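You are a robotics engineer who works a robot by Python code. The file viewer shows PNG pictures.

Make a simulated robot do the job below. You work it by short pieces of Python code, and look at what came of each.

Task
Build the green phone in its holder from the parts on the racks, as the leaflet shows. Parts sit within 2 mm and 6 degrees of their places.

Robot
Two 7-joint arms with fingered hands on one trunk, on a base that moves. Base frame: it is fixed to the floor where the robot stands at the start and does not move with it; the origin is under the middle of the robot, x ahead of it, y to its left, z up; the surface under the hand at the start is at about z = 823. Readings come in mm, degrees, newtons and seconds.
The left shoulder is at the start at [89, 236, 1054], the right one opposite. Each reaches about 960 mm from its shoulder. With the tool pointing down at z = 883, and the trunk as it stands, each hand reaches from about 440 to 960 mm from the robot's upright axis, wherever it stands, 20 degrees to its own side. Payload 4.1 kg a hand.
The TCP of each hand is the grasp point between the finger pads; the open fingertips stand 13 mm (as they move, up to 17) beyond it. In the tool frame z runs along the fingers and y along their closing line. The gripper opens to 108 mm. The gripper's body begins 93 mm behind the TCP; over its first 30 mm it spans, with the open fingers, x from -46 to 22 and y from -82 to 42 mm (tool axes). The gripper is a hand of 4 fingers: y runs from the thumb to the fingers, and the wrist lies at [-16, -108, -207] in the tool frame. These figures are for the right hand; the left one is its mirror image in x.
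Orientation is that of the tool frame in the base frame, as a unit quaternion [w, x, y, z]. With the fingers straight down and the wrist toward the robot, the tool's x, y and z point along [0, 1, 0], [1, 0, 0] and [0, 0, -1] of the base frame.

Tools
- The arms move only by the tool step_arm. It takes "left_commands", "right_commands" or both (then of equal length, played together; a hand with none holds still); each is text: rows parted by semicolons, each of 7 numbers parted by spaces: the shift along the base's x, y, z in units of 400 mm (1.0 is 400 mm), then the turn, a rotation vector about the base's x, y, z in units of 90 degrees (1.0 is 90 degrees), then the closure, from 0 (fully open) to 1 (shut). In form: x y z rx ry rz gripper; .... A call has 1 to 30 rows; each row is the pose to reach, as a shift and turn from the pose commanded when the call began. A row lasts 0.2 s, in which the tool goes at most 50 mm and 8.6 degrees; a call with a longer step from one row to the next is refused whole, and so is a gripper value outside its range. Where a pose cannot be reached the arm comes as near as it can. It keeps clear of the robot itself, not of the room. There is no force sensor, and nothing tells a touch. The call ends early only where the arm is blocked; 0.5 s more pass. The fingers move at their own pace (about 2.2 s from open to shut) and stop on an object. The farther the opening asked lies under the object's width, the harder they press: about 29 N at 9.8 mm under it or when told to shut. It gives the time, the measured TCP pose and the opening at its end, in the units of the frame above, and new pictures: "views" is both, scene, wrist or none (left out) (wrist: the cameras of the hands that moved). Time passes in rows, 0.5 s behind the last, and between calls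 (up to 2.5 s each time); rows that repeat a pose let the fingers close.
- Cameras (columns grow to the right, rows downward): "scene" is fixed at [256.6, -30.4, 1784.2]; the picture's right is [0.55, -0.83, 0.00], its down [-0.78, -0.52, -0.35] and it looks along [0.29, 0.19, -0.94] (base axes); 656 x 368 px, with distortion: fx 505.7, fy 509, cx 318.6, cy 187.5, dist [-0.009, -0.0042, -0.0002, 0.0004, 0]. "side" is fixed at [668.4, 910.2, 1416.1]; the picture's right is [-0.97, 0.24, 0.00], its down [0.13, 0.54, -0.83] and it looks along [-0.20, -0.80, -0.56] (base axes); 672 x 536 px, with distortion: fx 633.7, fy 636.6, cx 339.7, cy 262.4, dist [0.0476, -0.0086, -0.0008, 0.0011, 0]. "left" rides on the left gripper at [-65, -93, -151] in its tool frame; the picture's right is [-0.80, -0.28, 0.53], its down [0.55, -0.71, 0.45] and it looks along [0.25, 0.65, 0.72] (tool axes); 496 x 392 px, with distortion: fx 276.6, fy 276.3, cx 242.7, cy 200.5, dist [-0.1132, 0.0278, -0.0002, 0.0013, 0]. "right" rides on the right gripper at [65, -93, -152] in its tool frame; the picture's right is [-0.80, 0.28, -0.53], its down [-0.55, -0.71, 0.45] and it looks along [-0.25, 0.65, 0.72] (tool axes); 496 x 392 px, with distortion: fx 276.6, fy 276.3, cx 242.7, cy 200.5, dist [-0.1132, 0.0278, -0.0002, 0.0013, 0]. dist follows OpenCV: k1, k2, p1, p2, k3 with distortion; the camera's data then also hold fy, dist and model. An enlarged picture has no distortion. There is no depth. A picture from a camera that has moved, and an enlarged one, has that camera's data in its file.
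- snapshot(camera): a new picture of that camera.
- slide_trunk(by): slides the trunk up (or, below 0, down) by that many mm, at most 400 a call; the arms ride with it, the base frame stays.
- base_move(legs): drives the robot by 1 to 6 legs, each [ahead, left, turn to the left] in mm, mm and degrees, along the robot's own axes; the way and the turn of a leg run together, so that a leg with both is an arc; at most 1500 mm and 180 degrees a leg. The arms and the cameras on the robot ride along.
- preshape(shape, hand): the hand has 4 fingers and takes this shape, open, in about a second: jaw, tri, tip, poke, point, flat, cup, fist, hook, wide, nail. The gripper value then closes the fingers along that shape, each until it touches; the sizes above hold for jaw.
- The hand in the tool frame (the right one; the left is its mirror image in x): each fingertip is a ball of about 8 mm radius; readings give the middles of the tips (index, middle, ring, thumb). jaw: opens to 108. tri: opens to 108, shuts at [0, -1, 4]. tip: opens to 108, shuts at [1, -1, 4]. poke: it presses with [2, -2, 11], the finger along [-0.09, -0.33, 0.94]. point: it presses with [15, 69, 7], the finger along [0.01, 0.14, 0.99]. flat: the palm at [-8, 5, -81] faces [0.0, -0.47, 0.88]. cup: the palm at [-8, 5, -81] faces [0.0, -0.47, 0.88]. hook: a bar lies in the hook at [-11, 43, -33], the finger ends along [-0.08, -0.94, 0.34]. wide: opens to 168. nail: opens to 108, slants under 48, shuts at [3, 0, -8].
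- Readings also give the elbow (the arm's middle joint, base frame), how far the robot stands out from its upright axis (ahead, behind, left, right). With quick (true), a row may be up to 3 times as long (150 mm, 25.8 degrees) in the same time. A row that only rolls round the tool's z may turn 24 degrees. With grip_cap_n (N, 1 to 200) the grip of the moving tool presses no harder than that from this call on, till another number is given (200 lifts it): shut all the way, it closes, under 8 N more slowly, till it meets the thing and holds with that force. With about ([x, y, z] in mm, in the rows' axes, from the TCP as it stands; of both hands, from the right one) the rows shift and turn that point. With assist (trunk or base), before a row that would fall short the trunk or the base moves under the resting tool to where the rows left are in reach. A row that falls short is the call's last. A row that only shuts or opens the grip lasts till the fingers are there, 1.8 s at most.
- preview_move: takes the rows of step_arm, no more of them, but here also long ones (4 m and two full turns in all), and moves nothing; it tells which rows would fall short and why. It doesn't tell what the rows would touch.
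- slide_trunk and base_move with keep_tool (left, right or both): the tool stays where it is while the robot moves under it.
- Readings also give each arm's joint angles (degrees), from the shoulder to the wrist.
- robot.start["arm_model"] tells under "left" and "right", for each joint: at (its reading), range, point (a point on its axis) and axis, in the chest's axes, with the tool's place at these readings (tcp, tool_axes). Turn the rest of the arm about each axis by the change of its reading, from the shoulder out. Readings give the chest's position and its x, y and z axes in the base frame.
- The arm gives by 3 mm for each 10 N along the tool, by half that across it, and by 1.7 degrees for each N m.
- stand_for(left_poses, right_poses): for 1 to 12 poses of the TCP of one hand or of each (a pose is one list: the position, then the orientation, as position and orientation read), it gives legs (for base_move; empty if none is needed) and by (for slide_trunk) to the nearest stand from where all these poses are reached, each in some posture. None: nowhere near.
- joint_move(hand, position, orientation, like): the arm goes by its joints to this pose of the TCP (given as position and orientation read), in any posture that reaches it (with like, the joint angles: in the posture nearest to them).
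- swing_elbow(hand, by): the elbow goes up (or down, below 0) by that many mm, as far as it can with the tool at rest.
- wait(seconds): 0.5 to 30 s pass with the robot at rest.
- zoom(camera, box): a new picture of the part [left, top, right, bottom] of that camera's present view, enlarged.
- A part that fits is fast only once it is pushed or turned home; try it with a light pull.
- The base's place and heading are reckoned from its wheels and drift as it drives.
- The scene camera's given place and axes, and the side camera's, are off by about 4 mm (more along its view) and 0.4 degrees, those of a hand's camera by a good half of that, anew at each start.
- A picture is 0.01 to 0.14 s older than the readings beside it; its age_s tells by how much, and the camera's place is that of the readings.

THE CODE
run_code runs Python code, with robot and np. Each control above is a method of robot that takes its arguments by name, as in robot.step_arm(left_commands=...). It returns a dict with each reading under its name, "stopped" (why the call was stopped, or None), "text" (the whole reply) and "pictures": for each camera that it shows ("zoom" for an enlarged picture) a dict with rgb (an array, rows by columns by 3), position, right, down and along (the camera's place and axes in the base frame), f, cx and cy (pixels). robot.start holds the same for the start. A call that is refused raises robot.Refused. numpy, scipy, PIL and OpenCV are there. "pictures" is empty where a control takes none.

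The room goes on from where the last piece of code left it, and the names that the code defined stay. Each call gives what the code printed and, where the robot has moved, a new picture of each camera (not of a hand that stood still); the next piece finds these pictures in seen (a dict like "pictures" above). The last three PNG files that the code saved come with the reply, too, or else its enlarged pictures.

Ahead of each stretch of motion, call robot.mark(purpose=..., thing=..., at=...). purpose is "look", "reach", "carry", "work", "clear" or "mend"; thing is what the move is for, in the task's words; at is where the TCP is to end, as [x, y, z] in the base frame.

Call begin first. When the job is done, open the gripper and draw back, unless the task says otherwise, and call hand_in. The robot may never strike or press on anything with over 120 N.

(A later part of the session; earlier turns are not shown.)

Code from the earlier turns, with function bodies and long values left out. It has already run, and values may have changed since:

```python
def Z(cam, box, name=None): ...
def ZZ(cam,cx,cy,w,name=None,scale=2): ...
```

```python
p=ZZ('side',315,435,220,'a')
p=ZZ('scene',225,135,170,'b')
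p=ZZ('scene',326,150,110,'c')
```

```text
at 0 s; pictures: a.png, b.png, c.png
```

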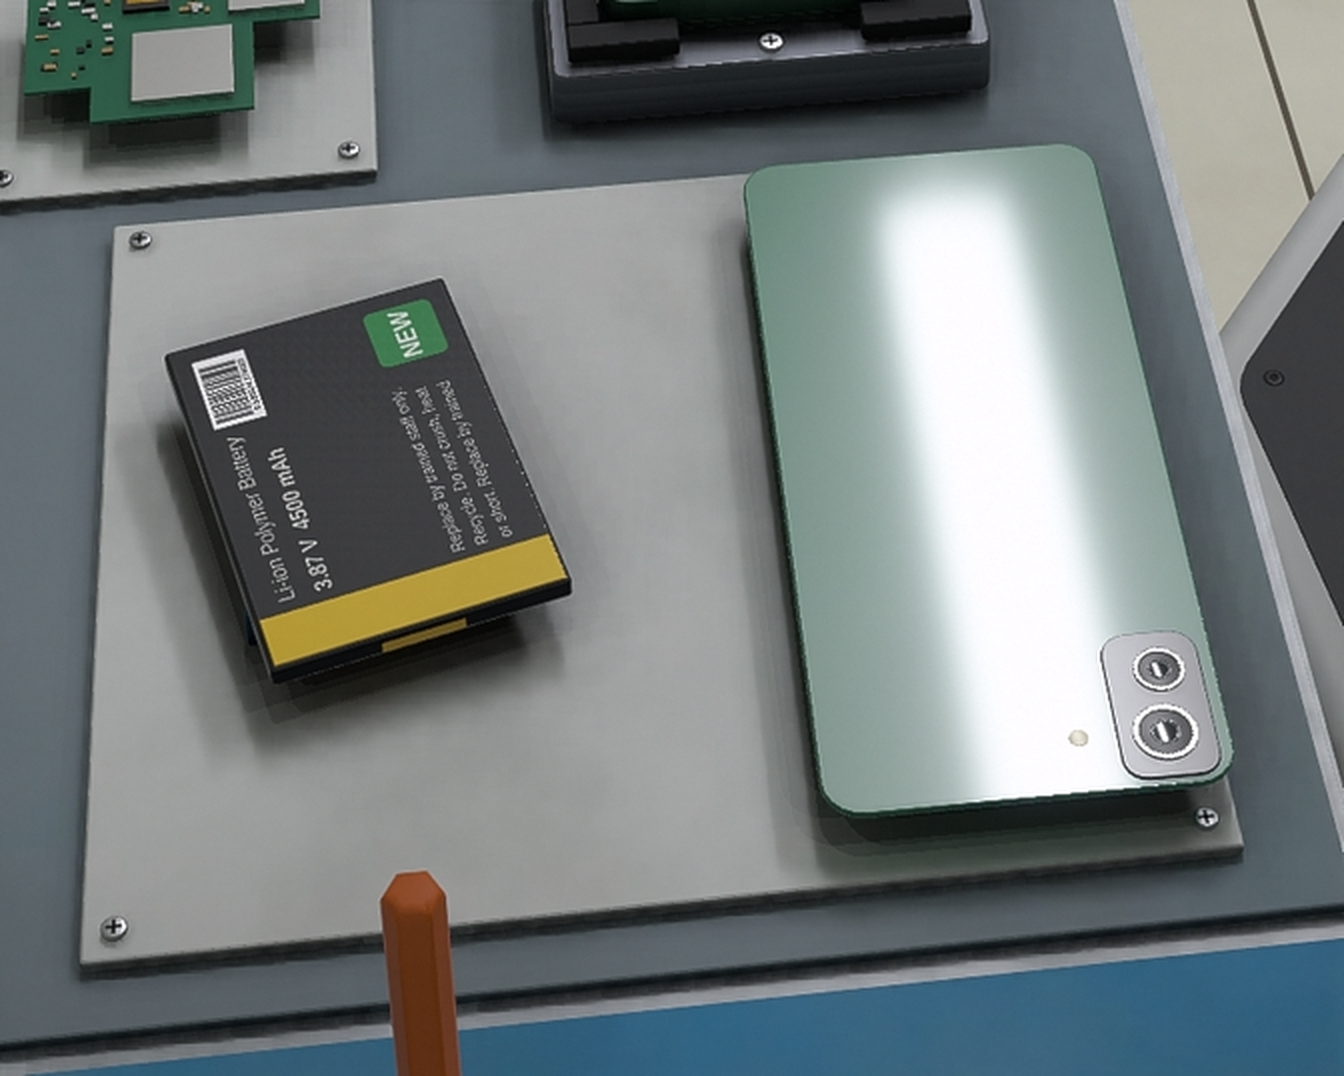

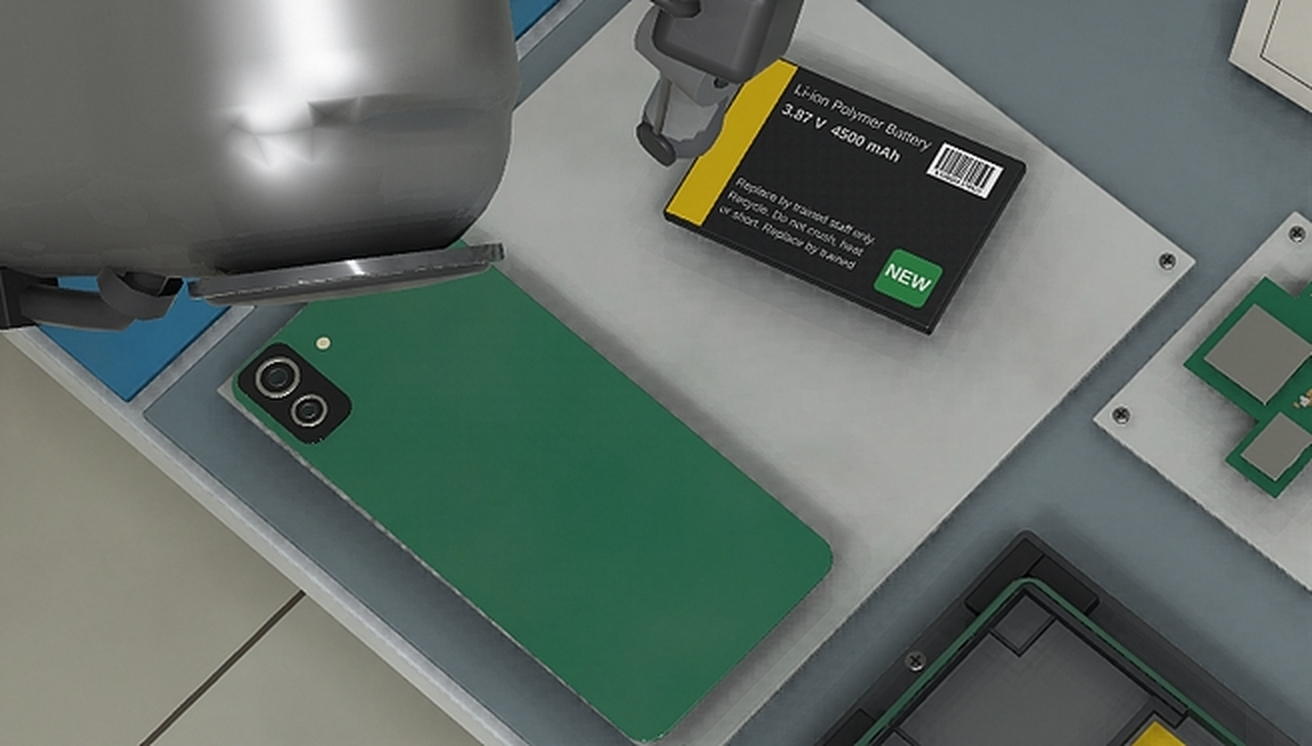

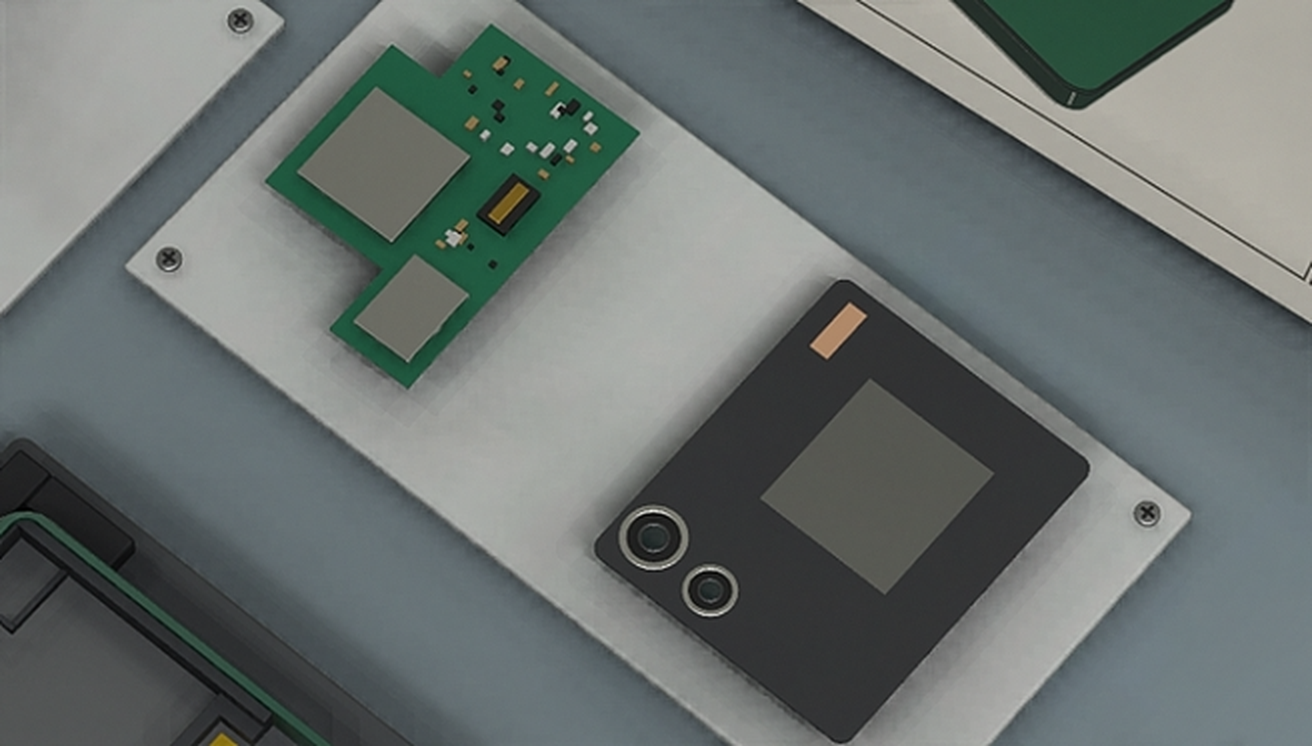

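```python
import numpy as np, cv2, pickle
from scipy.spatial.transform import Rotation as Rot
from scipy.optimize import least_squares
from PIL import Image, ImageDraw
np.set_printoptions(precision=2,suppress=True,linewidth=160)
CAMSZ={'scene':(656,368),'side':(672,536),'left':(496,392),'right':(496,392)}
print({k:{kk:vv for kk,vv in v.items() if kk!='rgb'} for k,v in robot.start['pictures'].items()})
def orth(p):
    M=np.array([p['right'],p['down'],p['along']],float)
    U,_,Vt=np.linalg.svd(M); return U@Vt
CORR={c:np.zeros(6) for c in CAMSZ}   # camera-frame rotation vector (rad), camera-frame shift (mm)
def cam(p,corr=None):
    R=orth(p); C=np.array(p['position'],float)
    c=(CORR if corr is None else corr)[p['cam']]
    return Rot.from_rotvec(c[:3]).as_matrix()@R, C+R.T@c[3:6]
def proj(p,X,corr=None):
    R,C=cam(p,corr); Y=(np.asarray(X,float)-C)@R.T
    return np.stack([p['f']*Y[...,0]/Y[...,2]+p['cx'],p['f']*Y[...,1]/Y[...,2]+p['cy']],-1)
def ray(p,uv,corr=None):
    R,C=cam(p,corr); d=R.T@np.array([(uv[0]-p['cx'])/p['f'],(uv[1]-p['cy'])/p['f'],1.]); return C,d/np.linalg.norm(d)
def back(p,uv,z):
    C,d=ray(p,uv); return C+d*(z-C[2])/d[2]
def tri(obs):
    A=np.zeros((3,3));b=np.zeros(3)
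    rs=[ray(p,uv) for p,uv in obs]
    for C,d in rs:
        M=np.eye(3)-np.outer(d,d);A+=M;b+=M@C
    X=np.linalg.solve(A,b)
    return X,[float(np.linalg.norm(np.cross(X-C,d))) for C,d in rs]
def shot(camn,cx,cy,w,n=1):
    W,H=CAMSZ[camn]; h=w*H/W
    cx=min(max(cx,w/2),W-w/2); cy=min(max(cy,h/2),H-h/2)
    acc=None
    for i in range(n):
        p=robot.zoom(camera=camn,box=[cx-w/2,cy-h/2,cx+w/2,cy+h/2])['pictures']['zoom']
        acc=p['rgb'].astype(float) if acc is None else acc+p['rgb']
    p=dict(p);p['rgb']=(acc/n+.5).astype(np.uint8);p['cam']=camn
    return p
def rawpix(camn,X,base=None):
    q=dict(base if base is not None else robot.start['pictures'][camn]); q['cam']=camn
    R,C=cam(q); Y=R@(np.asarray(X,float)-C)
    x,y=Y[0]/Y[2],Y[1]/Y[2]; r2=x*x+y*y; k=q.get('dist',[0,0,0,0,0]); s=1+k[0]*r2+k[1]*r2*r2
    return q['f']*x*s+q['cx'], q.get('fy',q['f'])*y*s+q['cy']
def look(camn,X,mag=6,n=1):
    base=None
    if camn in('left','right'): base=robot.snapshot(camera=camn)['pictures'][camn]
    u,v=rawpix(camn,X,base)
    return shot(camn,u,v,CAMSZ[camn][0]/mag,n)
p=look('scene',[494,193,850]); print({k:v for k,v in p.items() if k!='rgb'}, proj(p,[494,193,850]))
p=look('side',[494,193,850]); print({k:v for k,v in p.items() if k!='rgb'}, proj(p,[494,193,850]))
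# save mosaics at 6x
def tiles(camn,box,mag=6,ov=0.15):
    W,H=CAMSZ[camn]; w=W/mag;h=H/mag; out=[]
    nx=int(np.ceil((box[2]-box[0]-w)/(w*(1-ov))))+1; ny=int(np.ceil((box[3]-box[1]-h)/(h*(1-ov))))+1
    for cy in np.linspace(box[1]+h/2,box[3]-h/2,max(ny,1)):
        for cx in np.linspace(box[0]+w/2,box[2]-w/2,max(nx,1)):
            out.append(shot(camn,cx,cy,w))
    return out
T0={}
T0['scene']=tiles('scene',[150,70,470,335])
T0['side']=tiles('side',[190,205,430,515])
T0['left']=tiles('left',[235,170,496,392],mag=5)
T0['right']=tiles('right',[0,270,140,392],mag=5)
print({k:len(v) for k,v in T0.items()})
pickle.dump(T0,open('T0.pkl','wb'))
```

```text
{'scene': {'position': array([ 256.6,  -30.4, 1784.2]), 'right': array([ 0.55, -0.83,  0.  ]), 'down': array([-0.78, -0.52, -0.35]), 'along': array([ 0.29,  0.19, -0.94]), 'f': 505.7, 'cx': 318.6, 'cy': 187.5, 'fy': 509.0, 'dist': array([-0.01, -0.  , -0.  ,  0.  ,  0.  ]), 'model': 'radial', 'age_s': 0.134}, 'right': {'position': array([ 590.9,  -66. , 1262.9]), 'right': array([ 0.28, -0.8 ,  0.53]), 'down': array([-0.71, -0.55, -0.45]), 'along': array([ 0.65, -0.25, -0.72]), 'f': 276.6, 'cx': 242.7, 'cy': 200.5, 'fy': 276.3, 'dist': array([-0.11,  0.03, -0.  ,  0.  ,  0.  ]), 'model': 'radial', 'age_s': 0.124}, 'left': {'position': array([ 500.7,  253.3, 1220.5]), 'right': array([-0.28, -0.8 , -0.53]), 'down': array([-0.71,  0.55, -0.45]), 'along': array([ 0.65,  0.25, -0.72]), 'f': 276.6, 'cx': 242.7, 'cy': 200.5, 'fy': 276.3, 'dist': array([-0.11,  0.03, -0.  ,  0.  ,  0.  ]), 'model': 'radial', 'age_s': 0.112}, 'side': {'position': array([ 668.4,  910.2, 1416.1]), 'right': array([-0.97,  0.24,  0.  ]), 'down': array([ 0.13,  0.54, -0.83]), 'along': array([-0.2 , -0.8 , -0.56]), 'f': 633.7, 'cx': 339.7, 'cy': 262.4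, 'fy': 636.6, 'dist': array([ 0.05, -0.01, -0.  ,  0.  ,  0.  ]), 'model': 'radial', 'age_s': 0.106}}
{'position': array([ 256.6,  -30.4, 1784.2]), 'right': array([ 0.55, -0.83,  0.  ]), 'down': array([-0.78, -0.52, -0.35]), 'along': array([ 0.29,  0.19, -0.94]), 'f': 3034.2, 'cx': 500.1, 'cy': 109.7, 'age_s': 0.134, 'cam': 'scene'} [328.35 186.38]
{'position': array([ 668.4,  910.2, 1416.1]), 'right': array([-0.97,  0.24,  0.  ]), 'down': array([ 0.13,  0.54, -0.83]), 'along': array([-0.2 , -0.8 , -0.56]), 'f': 3805.3, 'cx': 344.9, 'cy': 38.4, 'age_s': 0.106, 'cam': 'side'} [335.72 268.69]
{'scene': 20, 'side': 12, 'left': 12, 'right': 4}
at 0 s; pictures: 067_zoom.png, 068_zoom.png, 069_zoom.png
```

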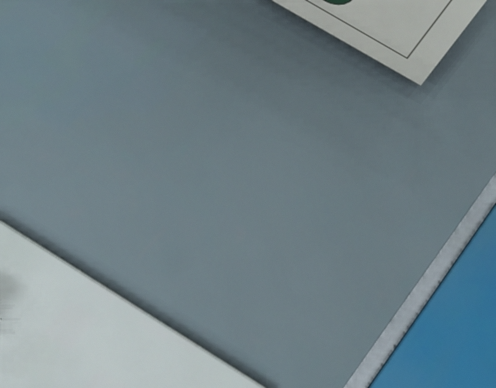

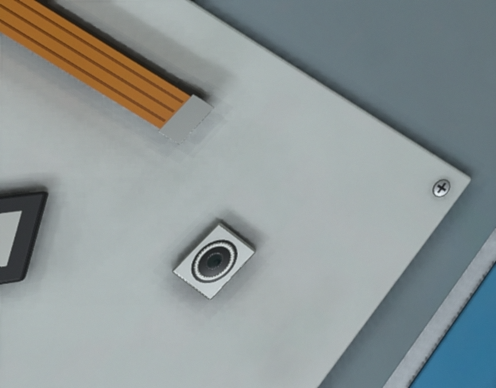

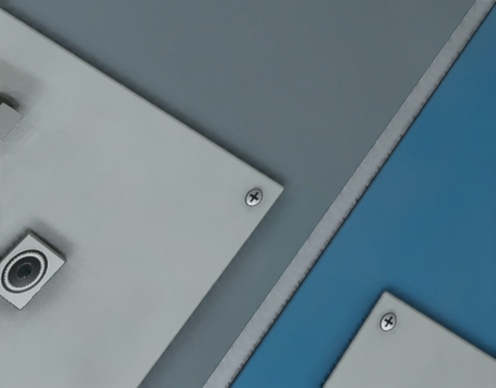

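```python
class Fr:  # planar frame: origin, angle (deg) of its 'a' axis from base x; b is a turned left
    def __init__(s,o,ang): s.o=np.array(o,float); s.ang=ang; t=np.radians(ang); s.a=np.array([np.cos(t),np.sin(t)]); s.b=np.array([-np.sin(t),np.cos(t)])
    def w(s,a,b,z=None):
        a=np.asarray(a,float);b=np.asarray(b,float)
        P=s.o+a[...,None]*s.a+b[...,None]*s.b
        if z is None: return P
        return np.concatenate([P,np.broadcast_to(np.asarray(z,float),a.shape)[...,None]],-1)
    def l(s,P): d=np.asarray(P)[...,:2]-s.o; return np.stack([d@s.a,d@s.b],-1)
BF=Fr([0,0],0)
def ortho(ps,z,ar,br,res,fr=BF):
    if isinstance(ps,dict): ps=[ps]
    na=int(round((ar[1]-ar[0])/res))+1; nb=int(round((br[1]-br[0])/res))+1
    A,B=np.meshgrid(ar[1]-np.arange(na)*res,br[1]-np.arange(nb)*res,indexing='ij')
    X=fr.w(A,B,z); acc=np.zeros((na,nb,3));ws=np.zeros((na,nb))
    for p in ps:
        uv=proj(p,X).astype(np.float32);H,W=p['rgb'].shape[:2]
        w=np.clip(np.minimum(np.minimum(uv[...,0]-1,W-2-uv[...,0]),np.minimum(uv[...,1]-1,H-2-uv[...,1])),0,None)**2
        if w.max()<=0: continue
        im=cv2.remap(p['rgb'],uv[...,0],uv[...,1],cv2.INTER_CUBIC)
        acc+=im*w[...,None];ws+=w
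    return (acc/np.maximum(ws,1e-9)[...,None]).astype(np.uint8)
def grid(im,ar,br,res,step=10,lines=False,gamma=1.0):
    if gamma!=1: im=(255*(im/255.)**gamma).astype(np.uint8)
    im=Image.fromarray(im);d=ImageDraw.Draw(im,'RGBA')
    As=np.arange(np.ceil(ar[0]/step)*step,ar[1]+1e-6,step);Bs=np.arange(np.ceil(br[0]/step)*step,br[1]+1e-6,step)
    for a in As:
        r=(ar[1]-a)/res; d.line([0,r,im.width if lines else 8,r],fill=(255,0,0,90 if lines else 255)); d.text((9,r-5),'%g'%a,fill=(255,0,0,255))
    for b in Bs:
        c=(br[1]-b)/res; d.line([c,0,c,im.height if lines else 8],fill=(255,0,0,90 if lines else 255)); d.text((c+2,9),'%g'%b,fill=(255,0,0,255))
    if not lines:
        for a in As:
            for b in Bs:
                r=(ar[1]-a)/res;c=(br[1]-b)/res; d.line([c-2,r,c+2,r],fill=(255,0,255,200));d.line([c,r-2,c,r+2],fill=(255,0,255,200))
    return im
def OV(ps,z,ar,br,res,name=None,fr=BF,step=10,lines=False,gamma=1.0):
    im=grid(ortho(ps,z,ar,br,res,fr),ar,br,res,step,lines,gamma)
    if name: im.save(name+'.png')
    return im
OV(T0['scene'],826,[380,700],[-130,510],0.45,'a',step=20)
OV(T0['side'],826,[380,700],[-130,510],0.45,'b',step=20)
OV(T0['left']+T0['right'],826,[380,700],[-130,510],0.45,'c',step=20)
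```

```text
at 0 s; pictures: a.png, b.png, c.png
```

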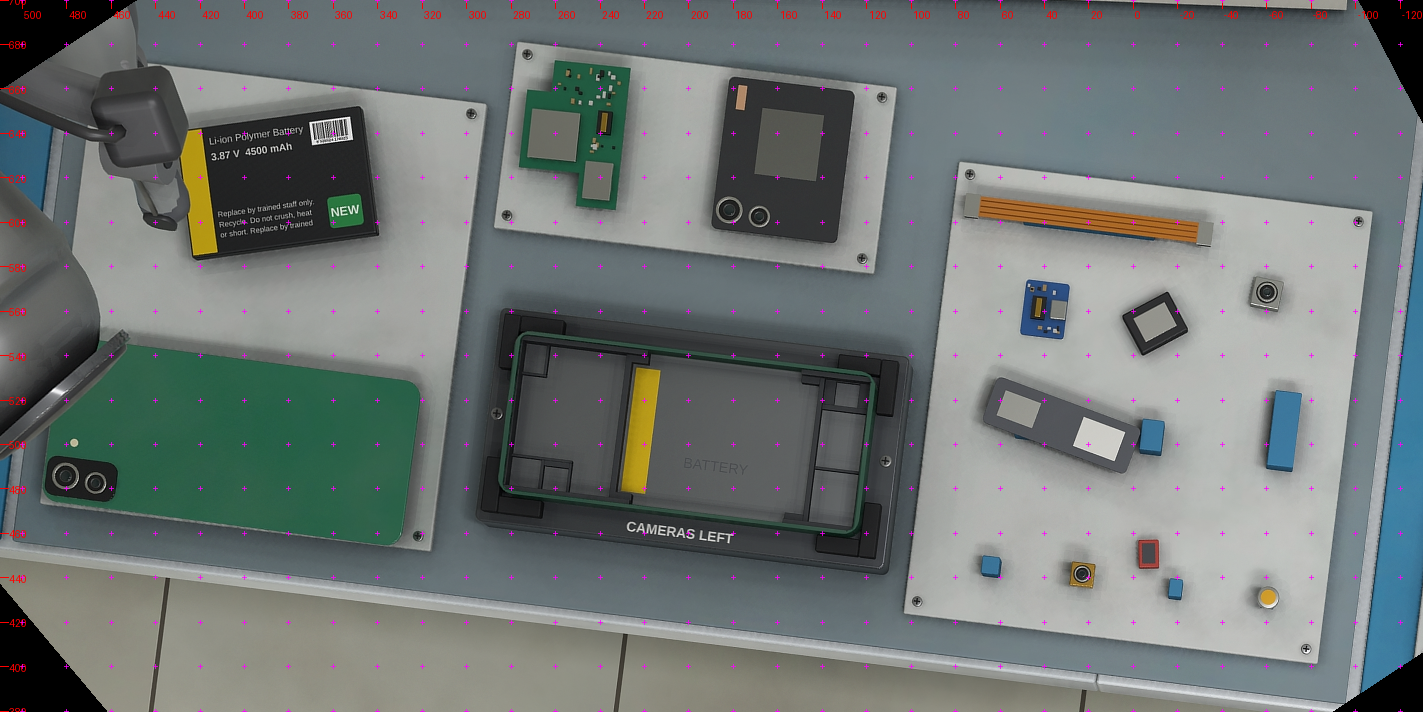

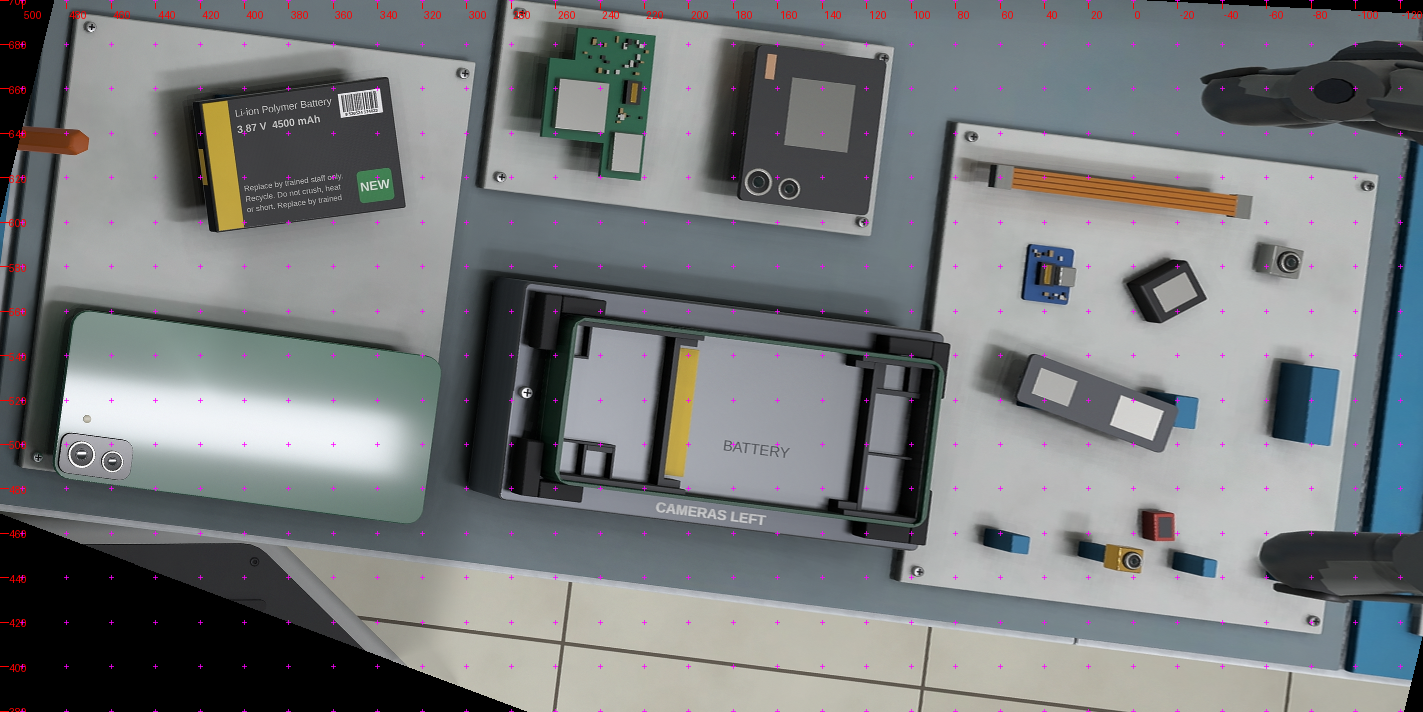

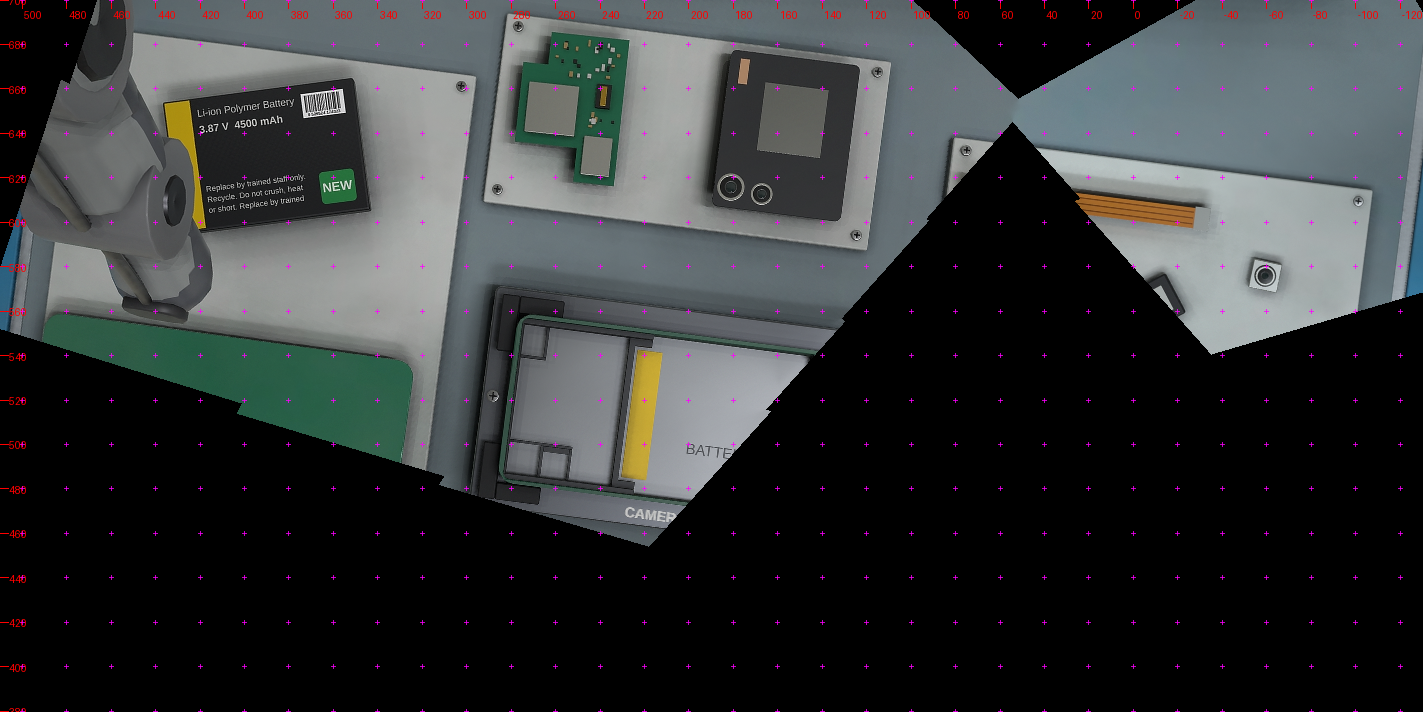

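```python
g={'scene':dict(S1=(471,113),S2=(418,536),S3=(527,54),S4=(507,215),S5=(882,97),S6=(862,258),S7=(970,174),S8=(1358,221),S9=(917,601),S10=(1306,649),H1=(497,413),H2=(886,461)),
'side':dict(S0=(91,27),S00=(38,457),S1=(464,73),S3=(519,13),S4=(501,177),S5=(884,58),S6=(862,222),S7=(972,136),S8=(1368,186),S9=(918,571),S10=(1314,620),H1=(527,392)),
'left':dict(S1=(461,86),S3=(518,26),S4=(497,189),S5=(877,72),S6=(857,235),S7=(966,150),H1=(493,396)),
'right':dict(S8=(1358,201))}
def crossfind(ps,x,y,z,rad=1.6):
    res=0.05
    for it in range(2):
        im=ortho(ps,z,[x-4,x+4],[y-4,y+4],res); G=im.mean(2).astype(np.float32)
        # point symmetry + darkness search
        best=None; n=int(rad/res); c0=80
        yy,xx=np.mgrid[-n:n+1,-n:n+1]; m=(yy**2+xx**2<=n*n)
        Gs=cv2.GaussianBlur(G,(0,0),2)
        dk=cv2.GaussianBlur(G,(0,0),9)-cv2.GaussianBlur(G,(0,0),22)
        sub=dk[c0-24:c0+25,c0-24:c0+25]; r0,cc0=np.unravel_index(sub.argmin(),sub.shape); r0+=c0-24;cc0+=c0-24
        x,y=x+4-r0*res,y+4-cc0*res
    im=ortho(ps,z,[x-4,x+4],[y-4,y+4],res)
    return x,y,im
def sheet(ims,name,ncol=8,labels=None,mark=True):
    h,w=ims[0].shape[:2]; nr=(len(ims)+ncol-1)//ncol
    S=Image.new('RGB',(w*min(ncol,len(ims)),h*nr)); d=ImageDraw.Draw(S)
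    for i,im in enumerate(ims):
        ox,oy=(i%ncol)*w,(i//ncol)*h; S.paste(Image.fromarray(im),(ox,oy))
        if mark: d.ellipse([ox+w//2-2,oy+h//2-2,ox+w//2+2,oy+h//2+2],fill=(255,0,0))
        if labels: d.text((ox+2,oy+2),labels[i],fill=(255,0,0))
    S.save(name+'.png')
OBS=[];ims=[];lab=[]
for c in g:
    for k,(cc,r) in g[c].items():
        x,y,im=crossfind(T0[c],700-r*.45,510-cc*.45,826)
        p=T0[c][0]; OBS.append((k,p,proj(p,[x,y,826]))); ims.append(im);lab.append(c+' '+k)
sheet(ims,'a',8,lab)
```

```text
at 0 s; pictures: a.png
```

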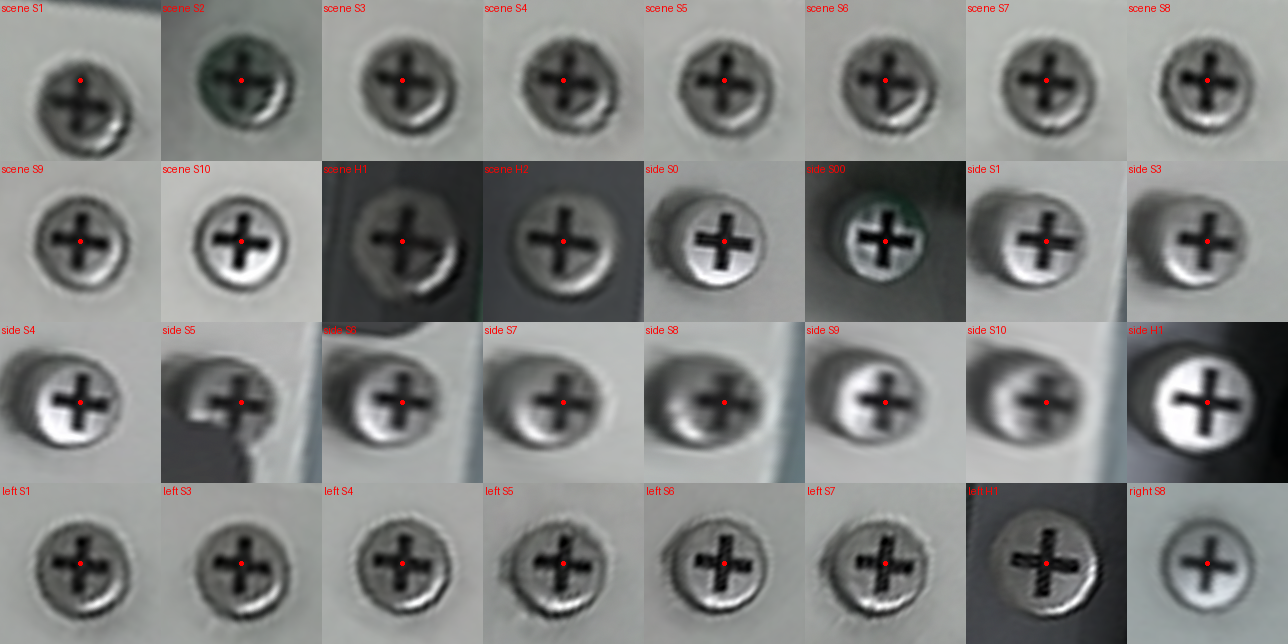

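```python
k,p,uv=OBS[0]; X=back(p,uv,826); X[0]-=1.2; X[1]+=0.15; OBS[0]=(k,p,proj(p,X))
# extra screw of the neighbour rack seen by right + scene
PTS={}
def bundle(OBS,verbose=True,zprior=None):
    global CORR,PTS
    names=sorted(set(o[0] for o in OBS)); cams=['scene','side','left','right']
    x0=[CORR[c]*np.array([1000]*3+[1]*3) for c in cams]
    P0=[]
    for n in names:
        if n in PTS: P0.append(PTS[n])
        else:
            o=[o for o in OBS if o[0]==n][0]; P0.append(back(o[1],o[2],826 if n[0]=='S' else 845))
    x0=np.concatenate(x0+P0+[[826.,845.]])
    def unpack(x):
        co={c:x[6*i:6*i+6]/np.array([1000]*3+[1]*3) for i,c in enumerate(cams)}
        return co,{n:x[24+3*i:27+3*i] for i,n in enumerate(names)}
    def f(x):
        co,P=unpack(x); r=[]
        for n,p,uv in OBS:
            d=np.linalg.norm(P[n]-p['position'])
            r+=list((proj(p,P[n],co)-uv)*d/p['f']/0.08)
        for c in cams:
            s=1 if c in('scene','side') else 0.55
            r+=list(co[c][:3]/np.radians(0.4*s*0.7))+list(co[c][3:]/(np.array([3,3,5.])*s))
        for n in names:
            if n[0]=='S': r.append((P[n][2]-x[-2])/0.03)
            if n[0]=='H': r.append((P[n][2]-x[-1])/0.03)
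        return np.array(r)
    s=least_squares(f,x0); CORR,PTS=unpack(s.x)
    cov=np.linalg.pinv(s.jac.T@s.jac); sd=np.sqrt(np.diag(cov))
    if verbose:
        print('cost',s.cost,'z',s.x[-2:],sd[-2:])
        for c in cams: print(c,np.degrees(CORR[c][:3]),CORR[c][3:])
        for i,n in enumerate(names): print(n,PTS[n],sd[24+3*i:27+3*i])
        print(np.round(s.fun[:2*len(OBS)]*0.08,2))
bundle(OBS)
```

```text
cost 8.080088937571881 z [826.19 837.42] [2.5  2.47]
scene [-0.44 -0.13 -0.22] [ 0.79 -1.8  -5.96]
side [ 0.06 -0.17 -0.05] [2.5  0.65 5.24]
left [ 0.03 -0.01  0.01] [ 0.1  -0.01  0.93]
right [-0.02  0.   -0.01] [-0.11 -0.3   0.32]
H1 [521.75 287.4  837.42] [1.38 1.29 2.47]
H2 [499.46 112.77 837.42] [1.39 1.22 2.47]
S0 [682.97 469.31 826.19] [1.65 1.73 2.5 ]
S00 [490.52 493.71 826.19] [1.45 1.79 2.5 ]
S1 [661.69 302.71 826.19] [1.55 1.34 2.5 ]
S10 [415.94 -76.08 826.2 ] [1.51 1.58 2.5 ]
S2 [469.29 327.12 826.19] [1.39 1.37 2.5 ]
S3 [688.66 277.12 826.19] [1.6  1.31 2.5 ]
S4 [615.3  286.52 826.2 ] [1.47 1.3  2.5 ]
S5 [668.12 115.54 826.2 ] [1.57 1.24 2.5 ]
S6 [594.69 124.93 826.2 ] [1.45 1.22 2.5 ]
S7 [632.78  75.71 826.18] [1.52 1.27 2.5 ]
S8 [ 610.25 -100.73  826.19] [1.58 1.63 2.5 ]
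S9 [438.42 100.4  826.19] [1.41 1.24 2.5 ]
[-0.03 -0.02 -0.    0.   -0.03 -0.04  0.05  0.03  0.    0.05 -0.01 -0.01  0.   -0.02  0.   -0.01 -0.03 -0.01  0.01  0.02  0.03 -0.   -0.    0.    0.    0.
 -0.    0.   -0.01 -0.02 -0.01 -0.02  0.04  0.05  0.02  0.07  0.    0.05 -0.01 -0.11  0.01 -0.01 -0.02 -0.05 -0.    0.04 -0.01 -0.    0.02  0.    0.03  0.
 -0.03 -0.01 -0.01 -0.04  0.02 -0.02 -0.02  0.04 -0.01  0.02 -0.   -0.  ]
at 0 s; pictures: none, as the robot has not moved
```

```python
def setframe():
    global PF,ZS
    o=(PTS['H1']+PTS['H2'])[:2]/2; d=PTS['H1']-PTS['H2']
    PF=Fr(o,np.degrees(np.arctan2(-d[0],d[1]))); ZS=PTS['S7'][2]
    print(PF.o,PF.ang,ZS)
setframe()
for k in PTS: print(k,PF.l(PTS[k]))
HS={'scene':[look('scene',PF.w(a,b,840),n=3) for a,b in[(0,60),(0,0),(0,-60),(25,70),(-25,-70)]],'side':[look('side',PF.w(a,b,840),n=3) for a,b in[(0,30),(0,-30)]]}
OV(HS['scene'],839,[-48,48],[-90,90],0.125,'a',fr=PF,gamma=0.6)
OV(HS['side'],839,[-48,48],[-90,90],0.125,'b',fr=PF,gamma=0.6)
OV(T0['left'],839,[-48,48],[-90,90],0.125,'c',fr=PF,gamma=0.6)
```

```text
[510.61 200.09] -7.2724691292040315 826.1834332261388
H1 [-0.   88.02]
H2 [ -0.   -88.02]
S0 [136.89 288.88]
S00 [-57.09 288.71]
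S1 [136.88 120.93]
S10 [ -58.95 -285.93]
S2 [-57.06 120.78]
S3 [166.87  98.96]
S4 [92.91 98.99]
S5 [166.95 -63.93]
S6 [ 92.92 -63.91]
S7 [ 136.94 -107.92]
S8 [ 136.92 -285.79]
S9 [ -58.98 -108.03]
at 0 s; pictures: a.png, b.png, c.png
```

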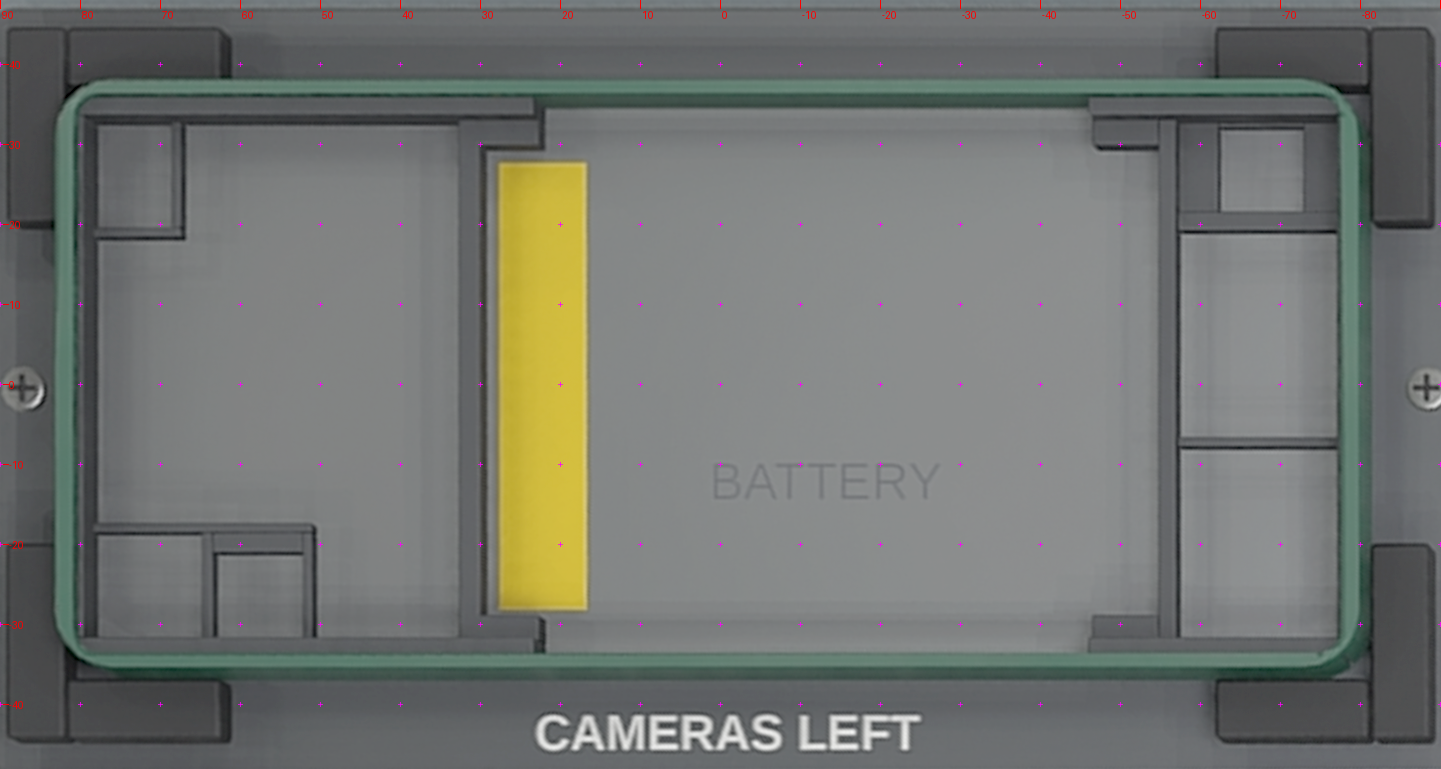

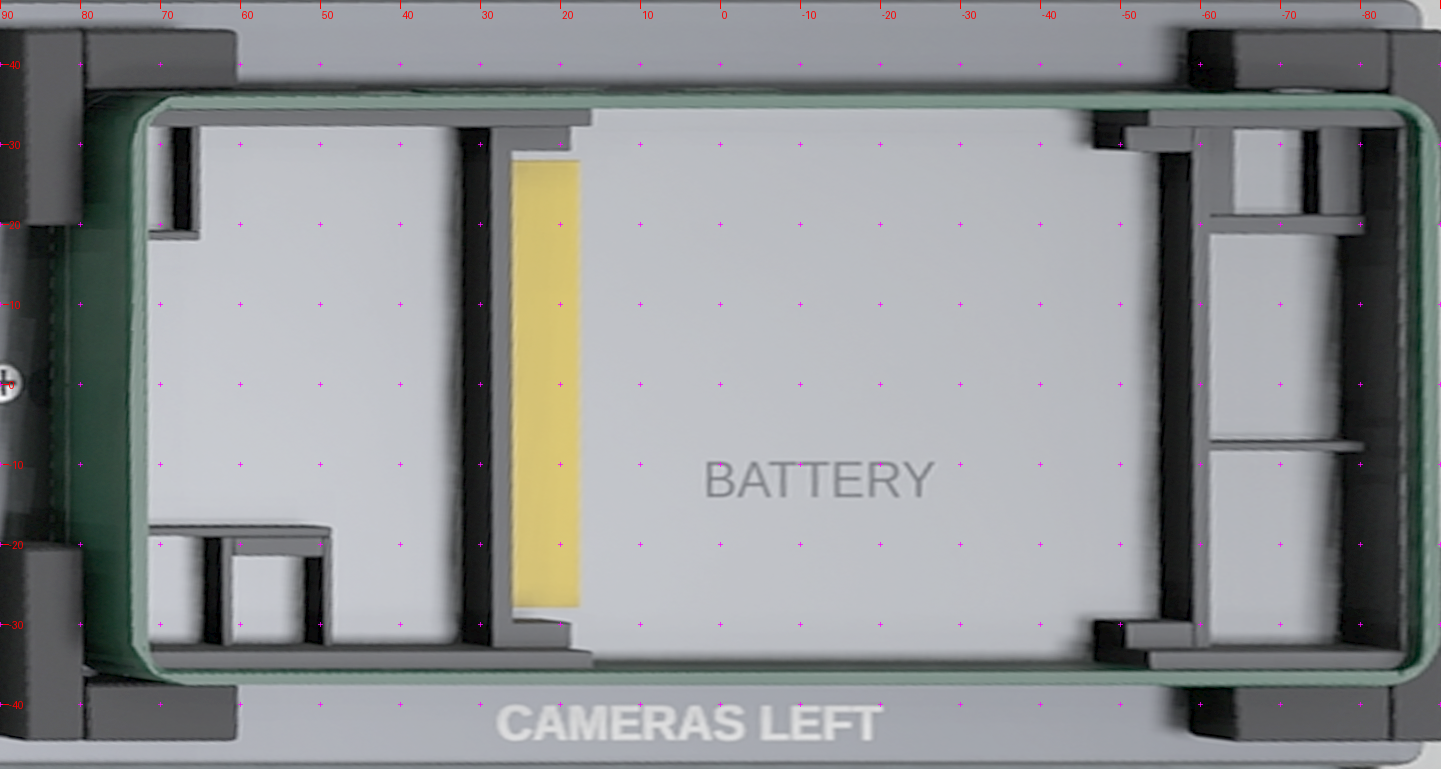

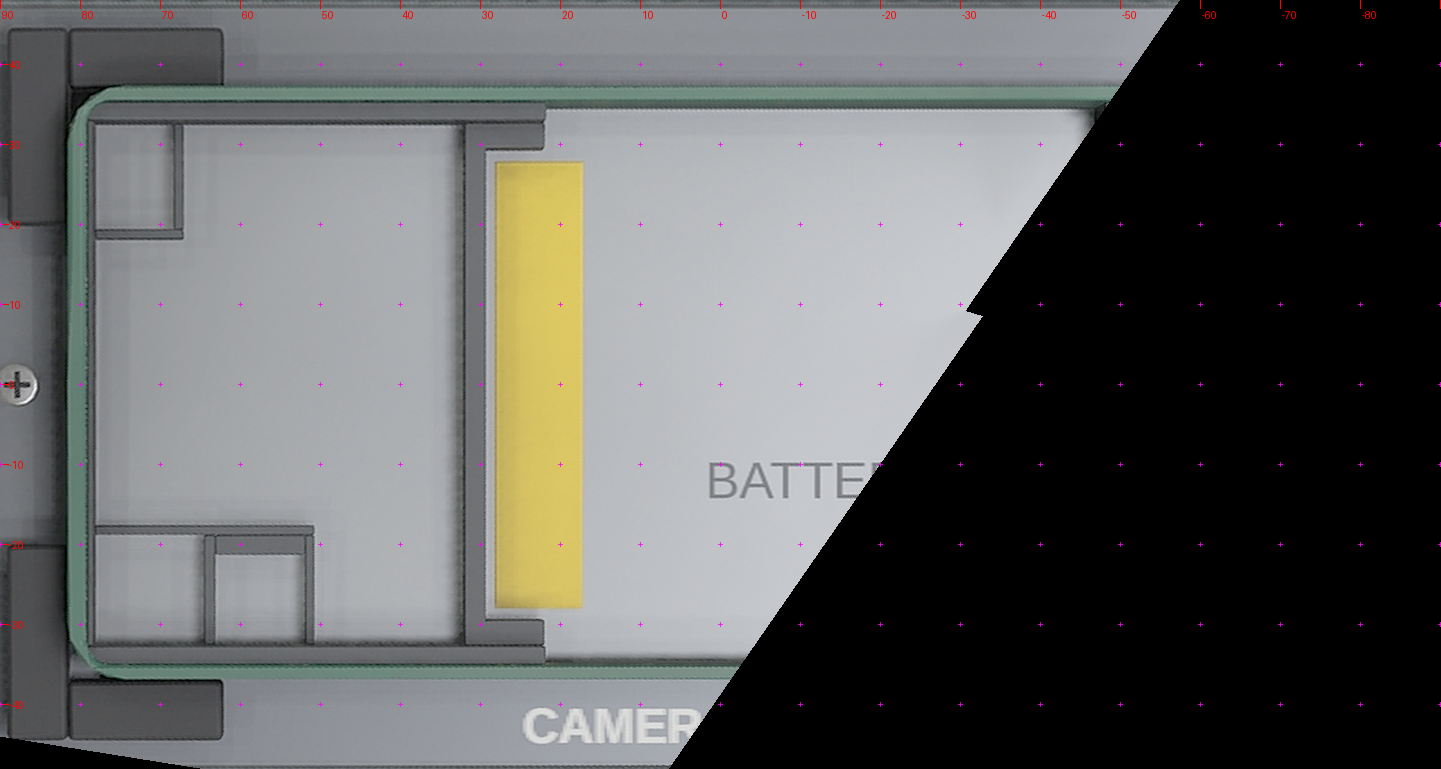

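```python
def pair(ab,z,half,res,srcs,gamma=0.7,step=5):
    ar=[ab[0]-half[0],ab[0]+half[0]];br=[ab[1]-half[1],ab[1]+half[1]]
    return [np.array(OV(s,z,ar,br,res,None,fr=PF,step=step,gamma=gamma)) for s in srcs]
OV(T0['scene'],826,[-65,145],[-295,-100],0.18,'a',fr=PF,gamma=0.8)
OV(T0['side'],826,[-65,145],[-295,-100],0.18,'b',fr=PF,gamma=0.8)
for c in('scene','side'):
    R,C=cam(T0[c][0]); print(c,PF.l(C),C[2])
```

```text
scene [-222.57 -261.64] 1790.4170983428344
side [ 63.69 720.7 ] 1412.6287744197257
at 0 s; pictures: a.png, b.png
```

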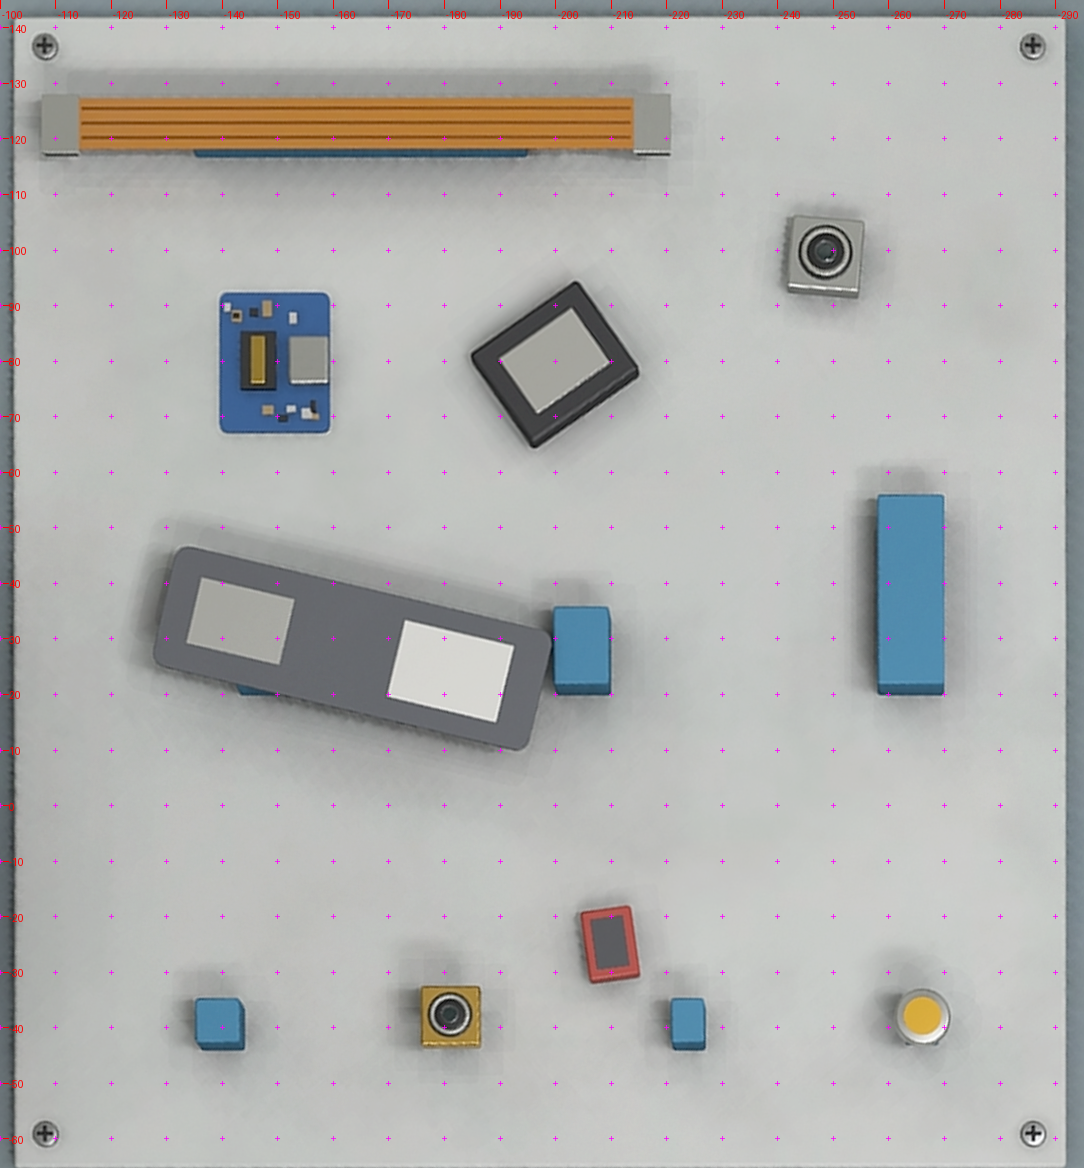

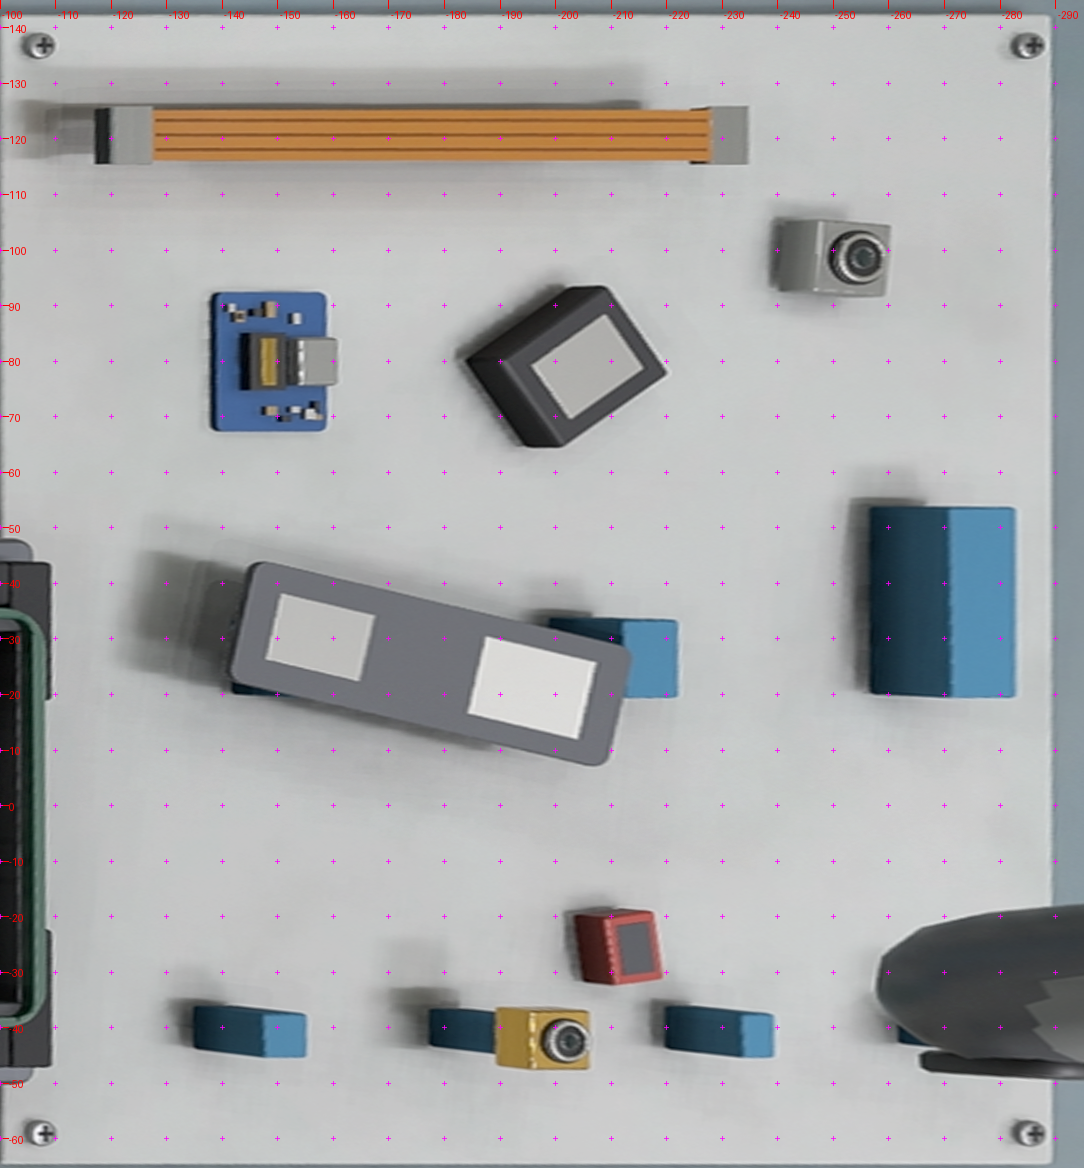

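```python
def t2(ps,pd,ar,br,res,z,s1=None,s2=None):
    s1=s1 or T0['scene'][0]; s2=s2 or T0['side'][0]
    o=[]
    for p,(c,r) in((s1,ps),(s2,pd)):
        X=PF.w(ar[1]-r*res,br[1]-c*res,z); o.append((p,proj(p,X)))
    X,e=tri(o); return np.r_[PF.l(X),X[2],e[0]]
G=([-65,145],[-295,-100],0.18,826)
for n,a,b in[('plate corner',(1066,16),(1054,16)),('flex L top',(42,94),(110,106)),('flex R',(671,94),(749,106)),('flex R bot',(671,153),(749,164)),('flex ribbon',(633,98),(710,110)),
 ('silv TR',(865,219),(891,223)),('silv BR',(860,289),(887,296)),('silv TL',(793,214),(819,219)),('silv lens',(825,250),(862,257)),
 ('spk grey T',(573,308),(607,313)),('spk grey R',(610,363),(644,369)),('spk grey L',(499,359),(531,365)),('spk grey B',(537,413),(570,419)),
 ('blue TR',(330,293),(326,292)),('blue BR',(330,433),(326,431)),('usb TR',(329,336),(337,338)),('blue conn',(257,359),(269,362)),
 ('shield w T',(405,620),(486,636)),('shield w R',(514,646),(597,663)),('shield w B',(497,722),(580,739)),('shield g T',(202,577),(281,594)),('shield g L',(186,643),(265,659)),
 ('post TR',(944,494),(1016,507)),('post2',(611,606),(678,620)),('red TR',(630,906),(653,910)),('red BR',(640,975),(663,979)),('gold TR',(481,987),(591,1010)),('gold lens',(450,1014),(567,1041))]:
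    print(n,t2(a,b,*G))
OV(T0['scene'],835,[80,175],[-75,110],0.14,'a',fr=PF,gamma=0.8)
OV(T0['side'],835,[80,175],[-75,110],0.14,'b',fr=PF,gamma=0.8)
im=[OV(T0[c],835,[-70,145],[110,300],0.25,None,fr=PF,gamma=0.8) for c in('scene','side')]
Image.fromarray(np.hstack([np.array(i) for i in im])).save('c.png')
```

```text
plate corner [ 142.42 -291.9   824.8     0.14]
flex L top [ 125.18 -108.79  833.72    0.08]
flex R [ 125.03 -221.14  834.4     0.  ]
flex R bot [ 114.63 -221.15  834.35    0.11]
flex ribbon [ 124.33 -214.35  834.32    0.01]
silv TR [ 104.65 -255.72  828.78    0.02]
silv BR [  91.78 -254.79  829.      0.21]
silv TL [ 105.44 -242.79  828.84    0.07]
silv lens [  98.58 -248.54  830.01    0.08]
spk grey T [  88.44 -203.37  829.69    0.07]
spk grey R [  78.49 -210.    829.71    0.01]
spk grey L [  79.24 -190.08  829.53    0.03]
spk grey B [  69.55 -196.9   829.62    0.01]
blue TR [  92.44 -159.35  825.54    0.03]
blue BR [  67.32 -159.36  825.5     0.11]
usb TR [  84.18 -159.31  826.92    0.05]
blue conn [  79.87 -146.42  827.38    0.07]
shield w T [  31.03 -173.72  834.89    0.01]
shield w R [  26.3  -193.16  835.06    0.06]
shield w B [  12.79 -190.13  835.05    0.02]
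shield g T [  38.59 -137.49  834.86    0.13]
shield g L [  26.95 -134.65  834.82    0.01]
post TR [  53.87 -269.85  833.62    0.01]
post2 [  33.87 -210.36  833.3     0.09]
red TR [ -18.53 -213.54  828.48    0.08]
red BR [ -30.9  -215.34  828.47    0.09]
gold TR [ -34.88 -187.53  837.89    0.12]
gold lens [ -40.02 -182.05  838.74    0.06]
at 0 s; pictures: a.png, b.png, c.png
```

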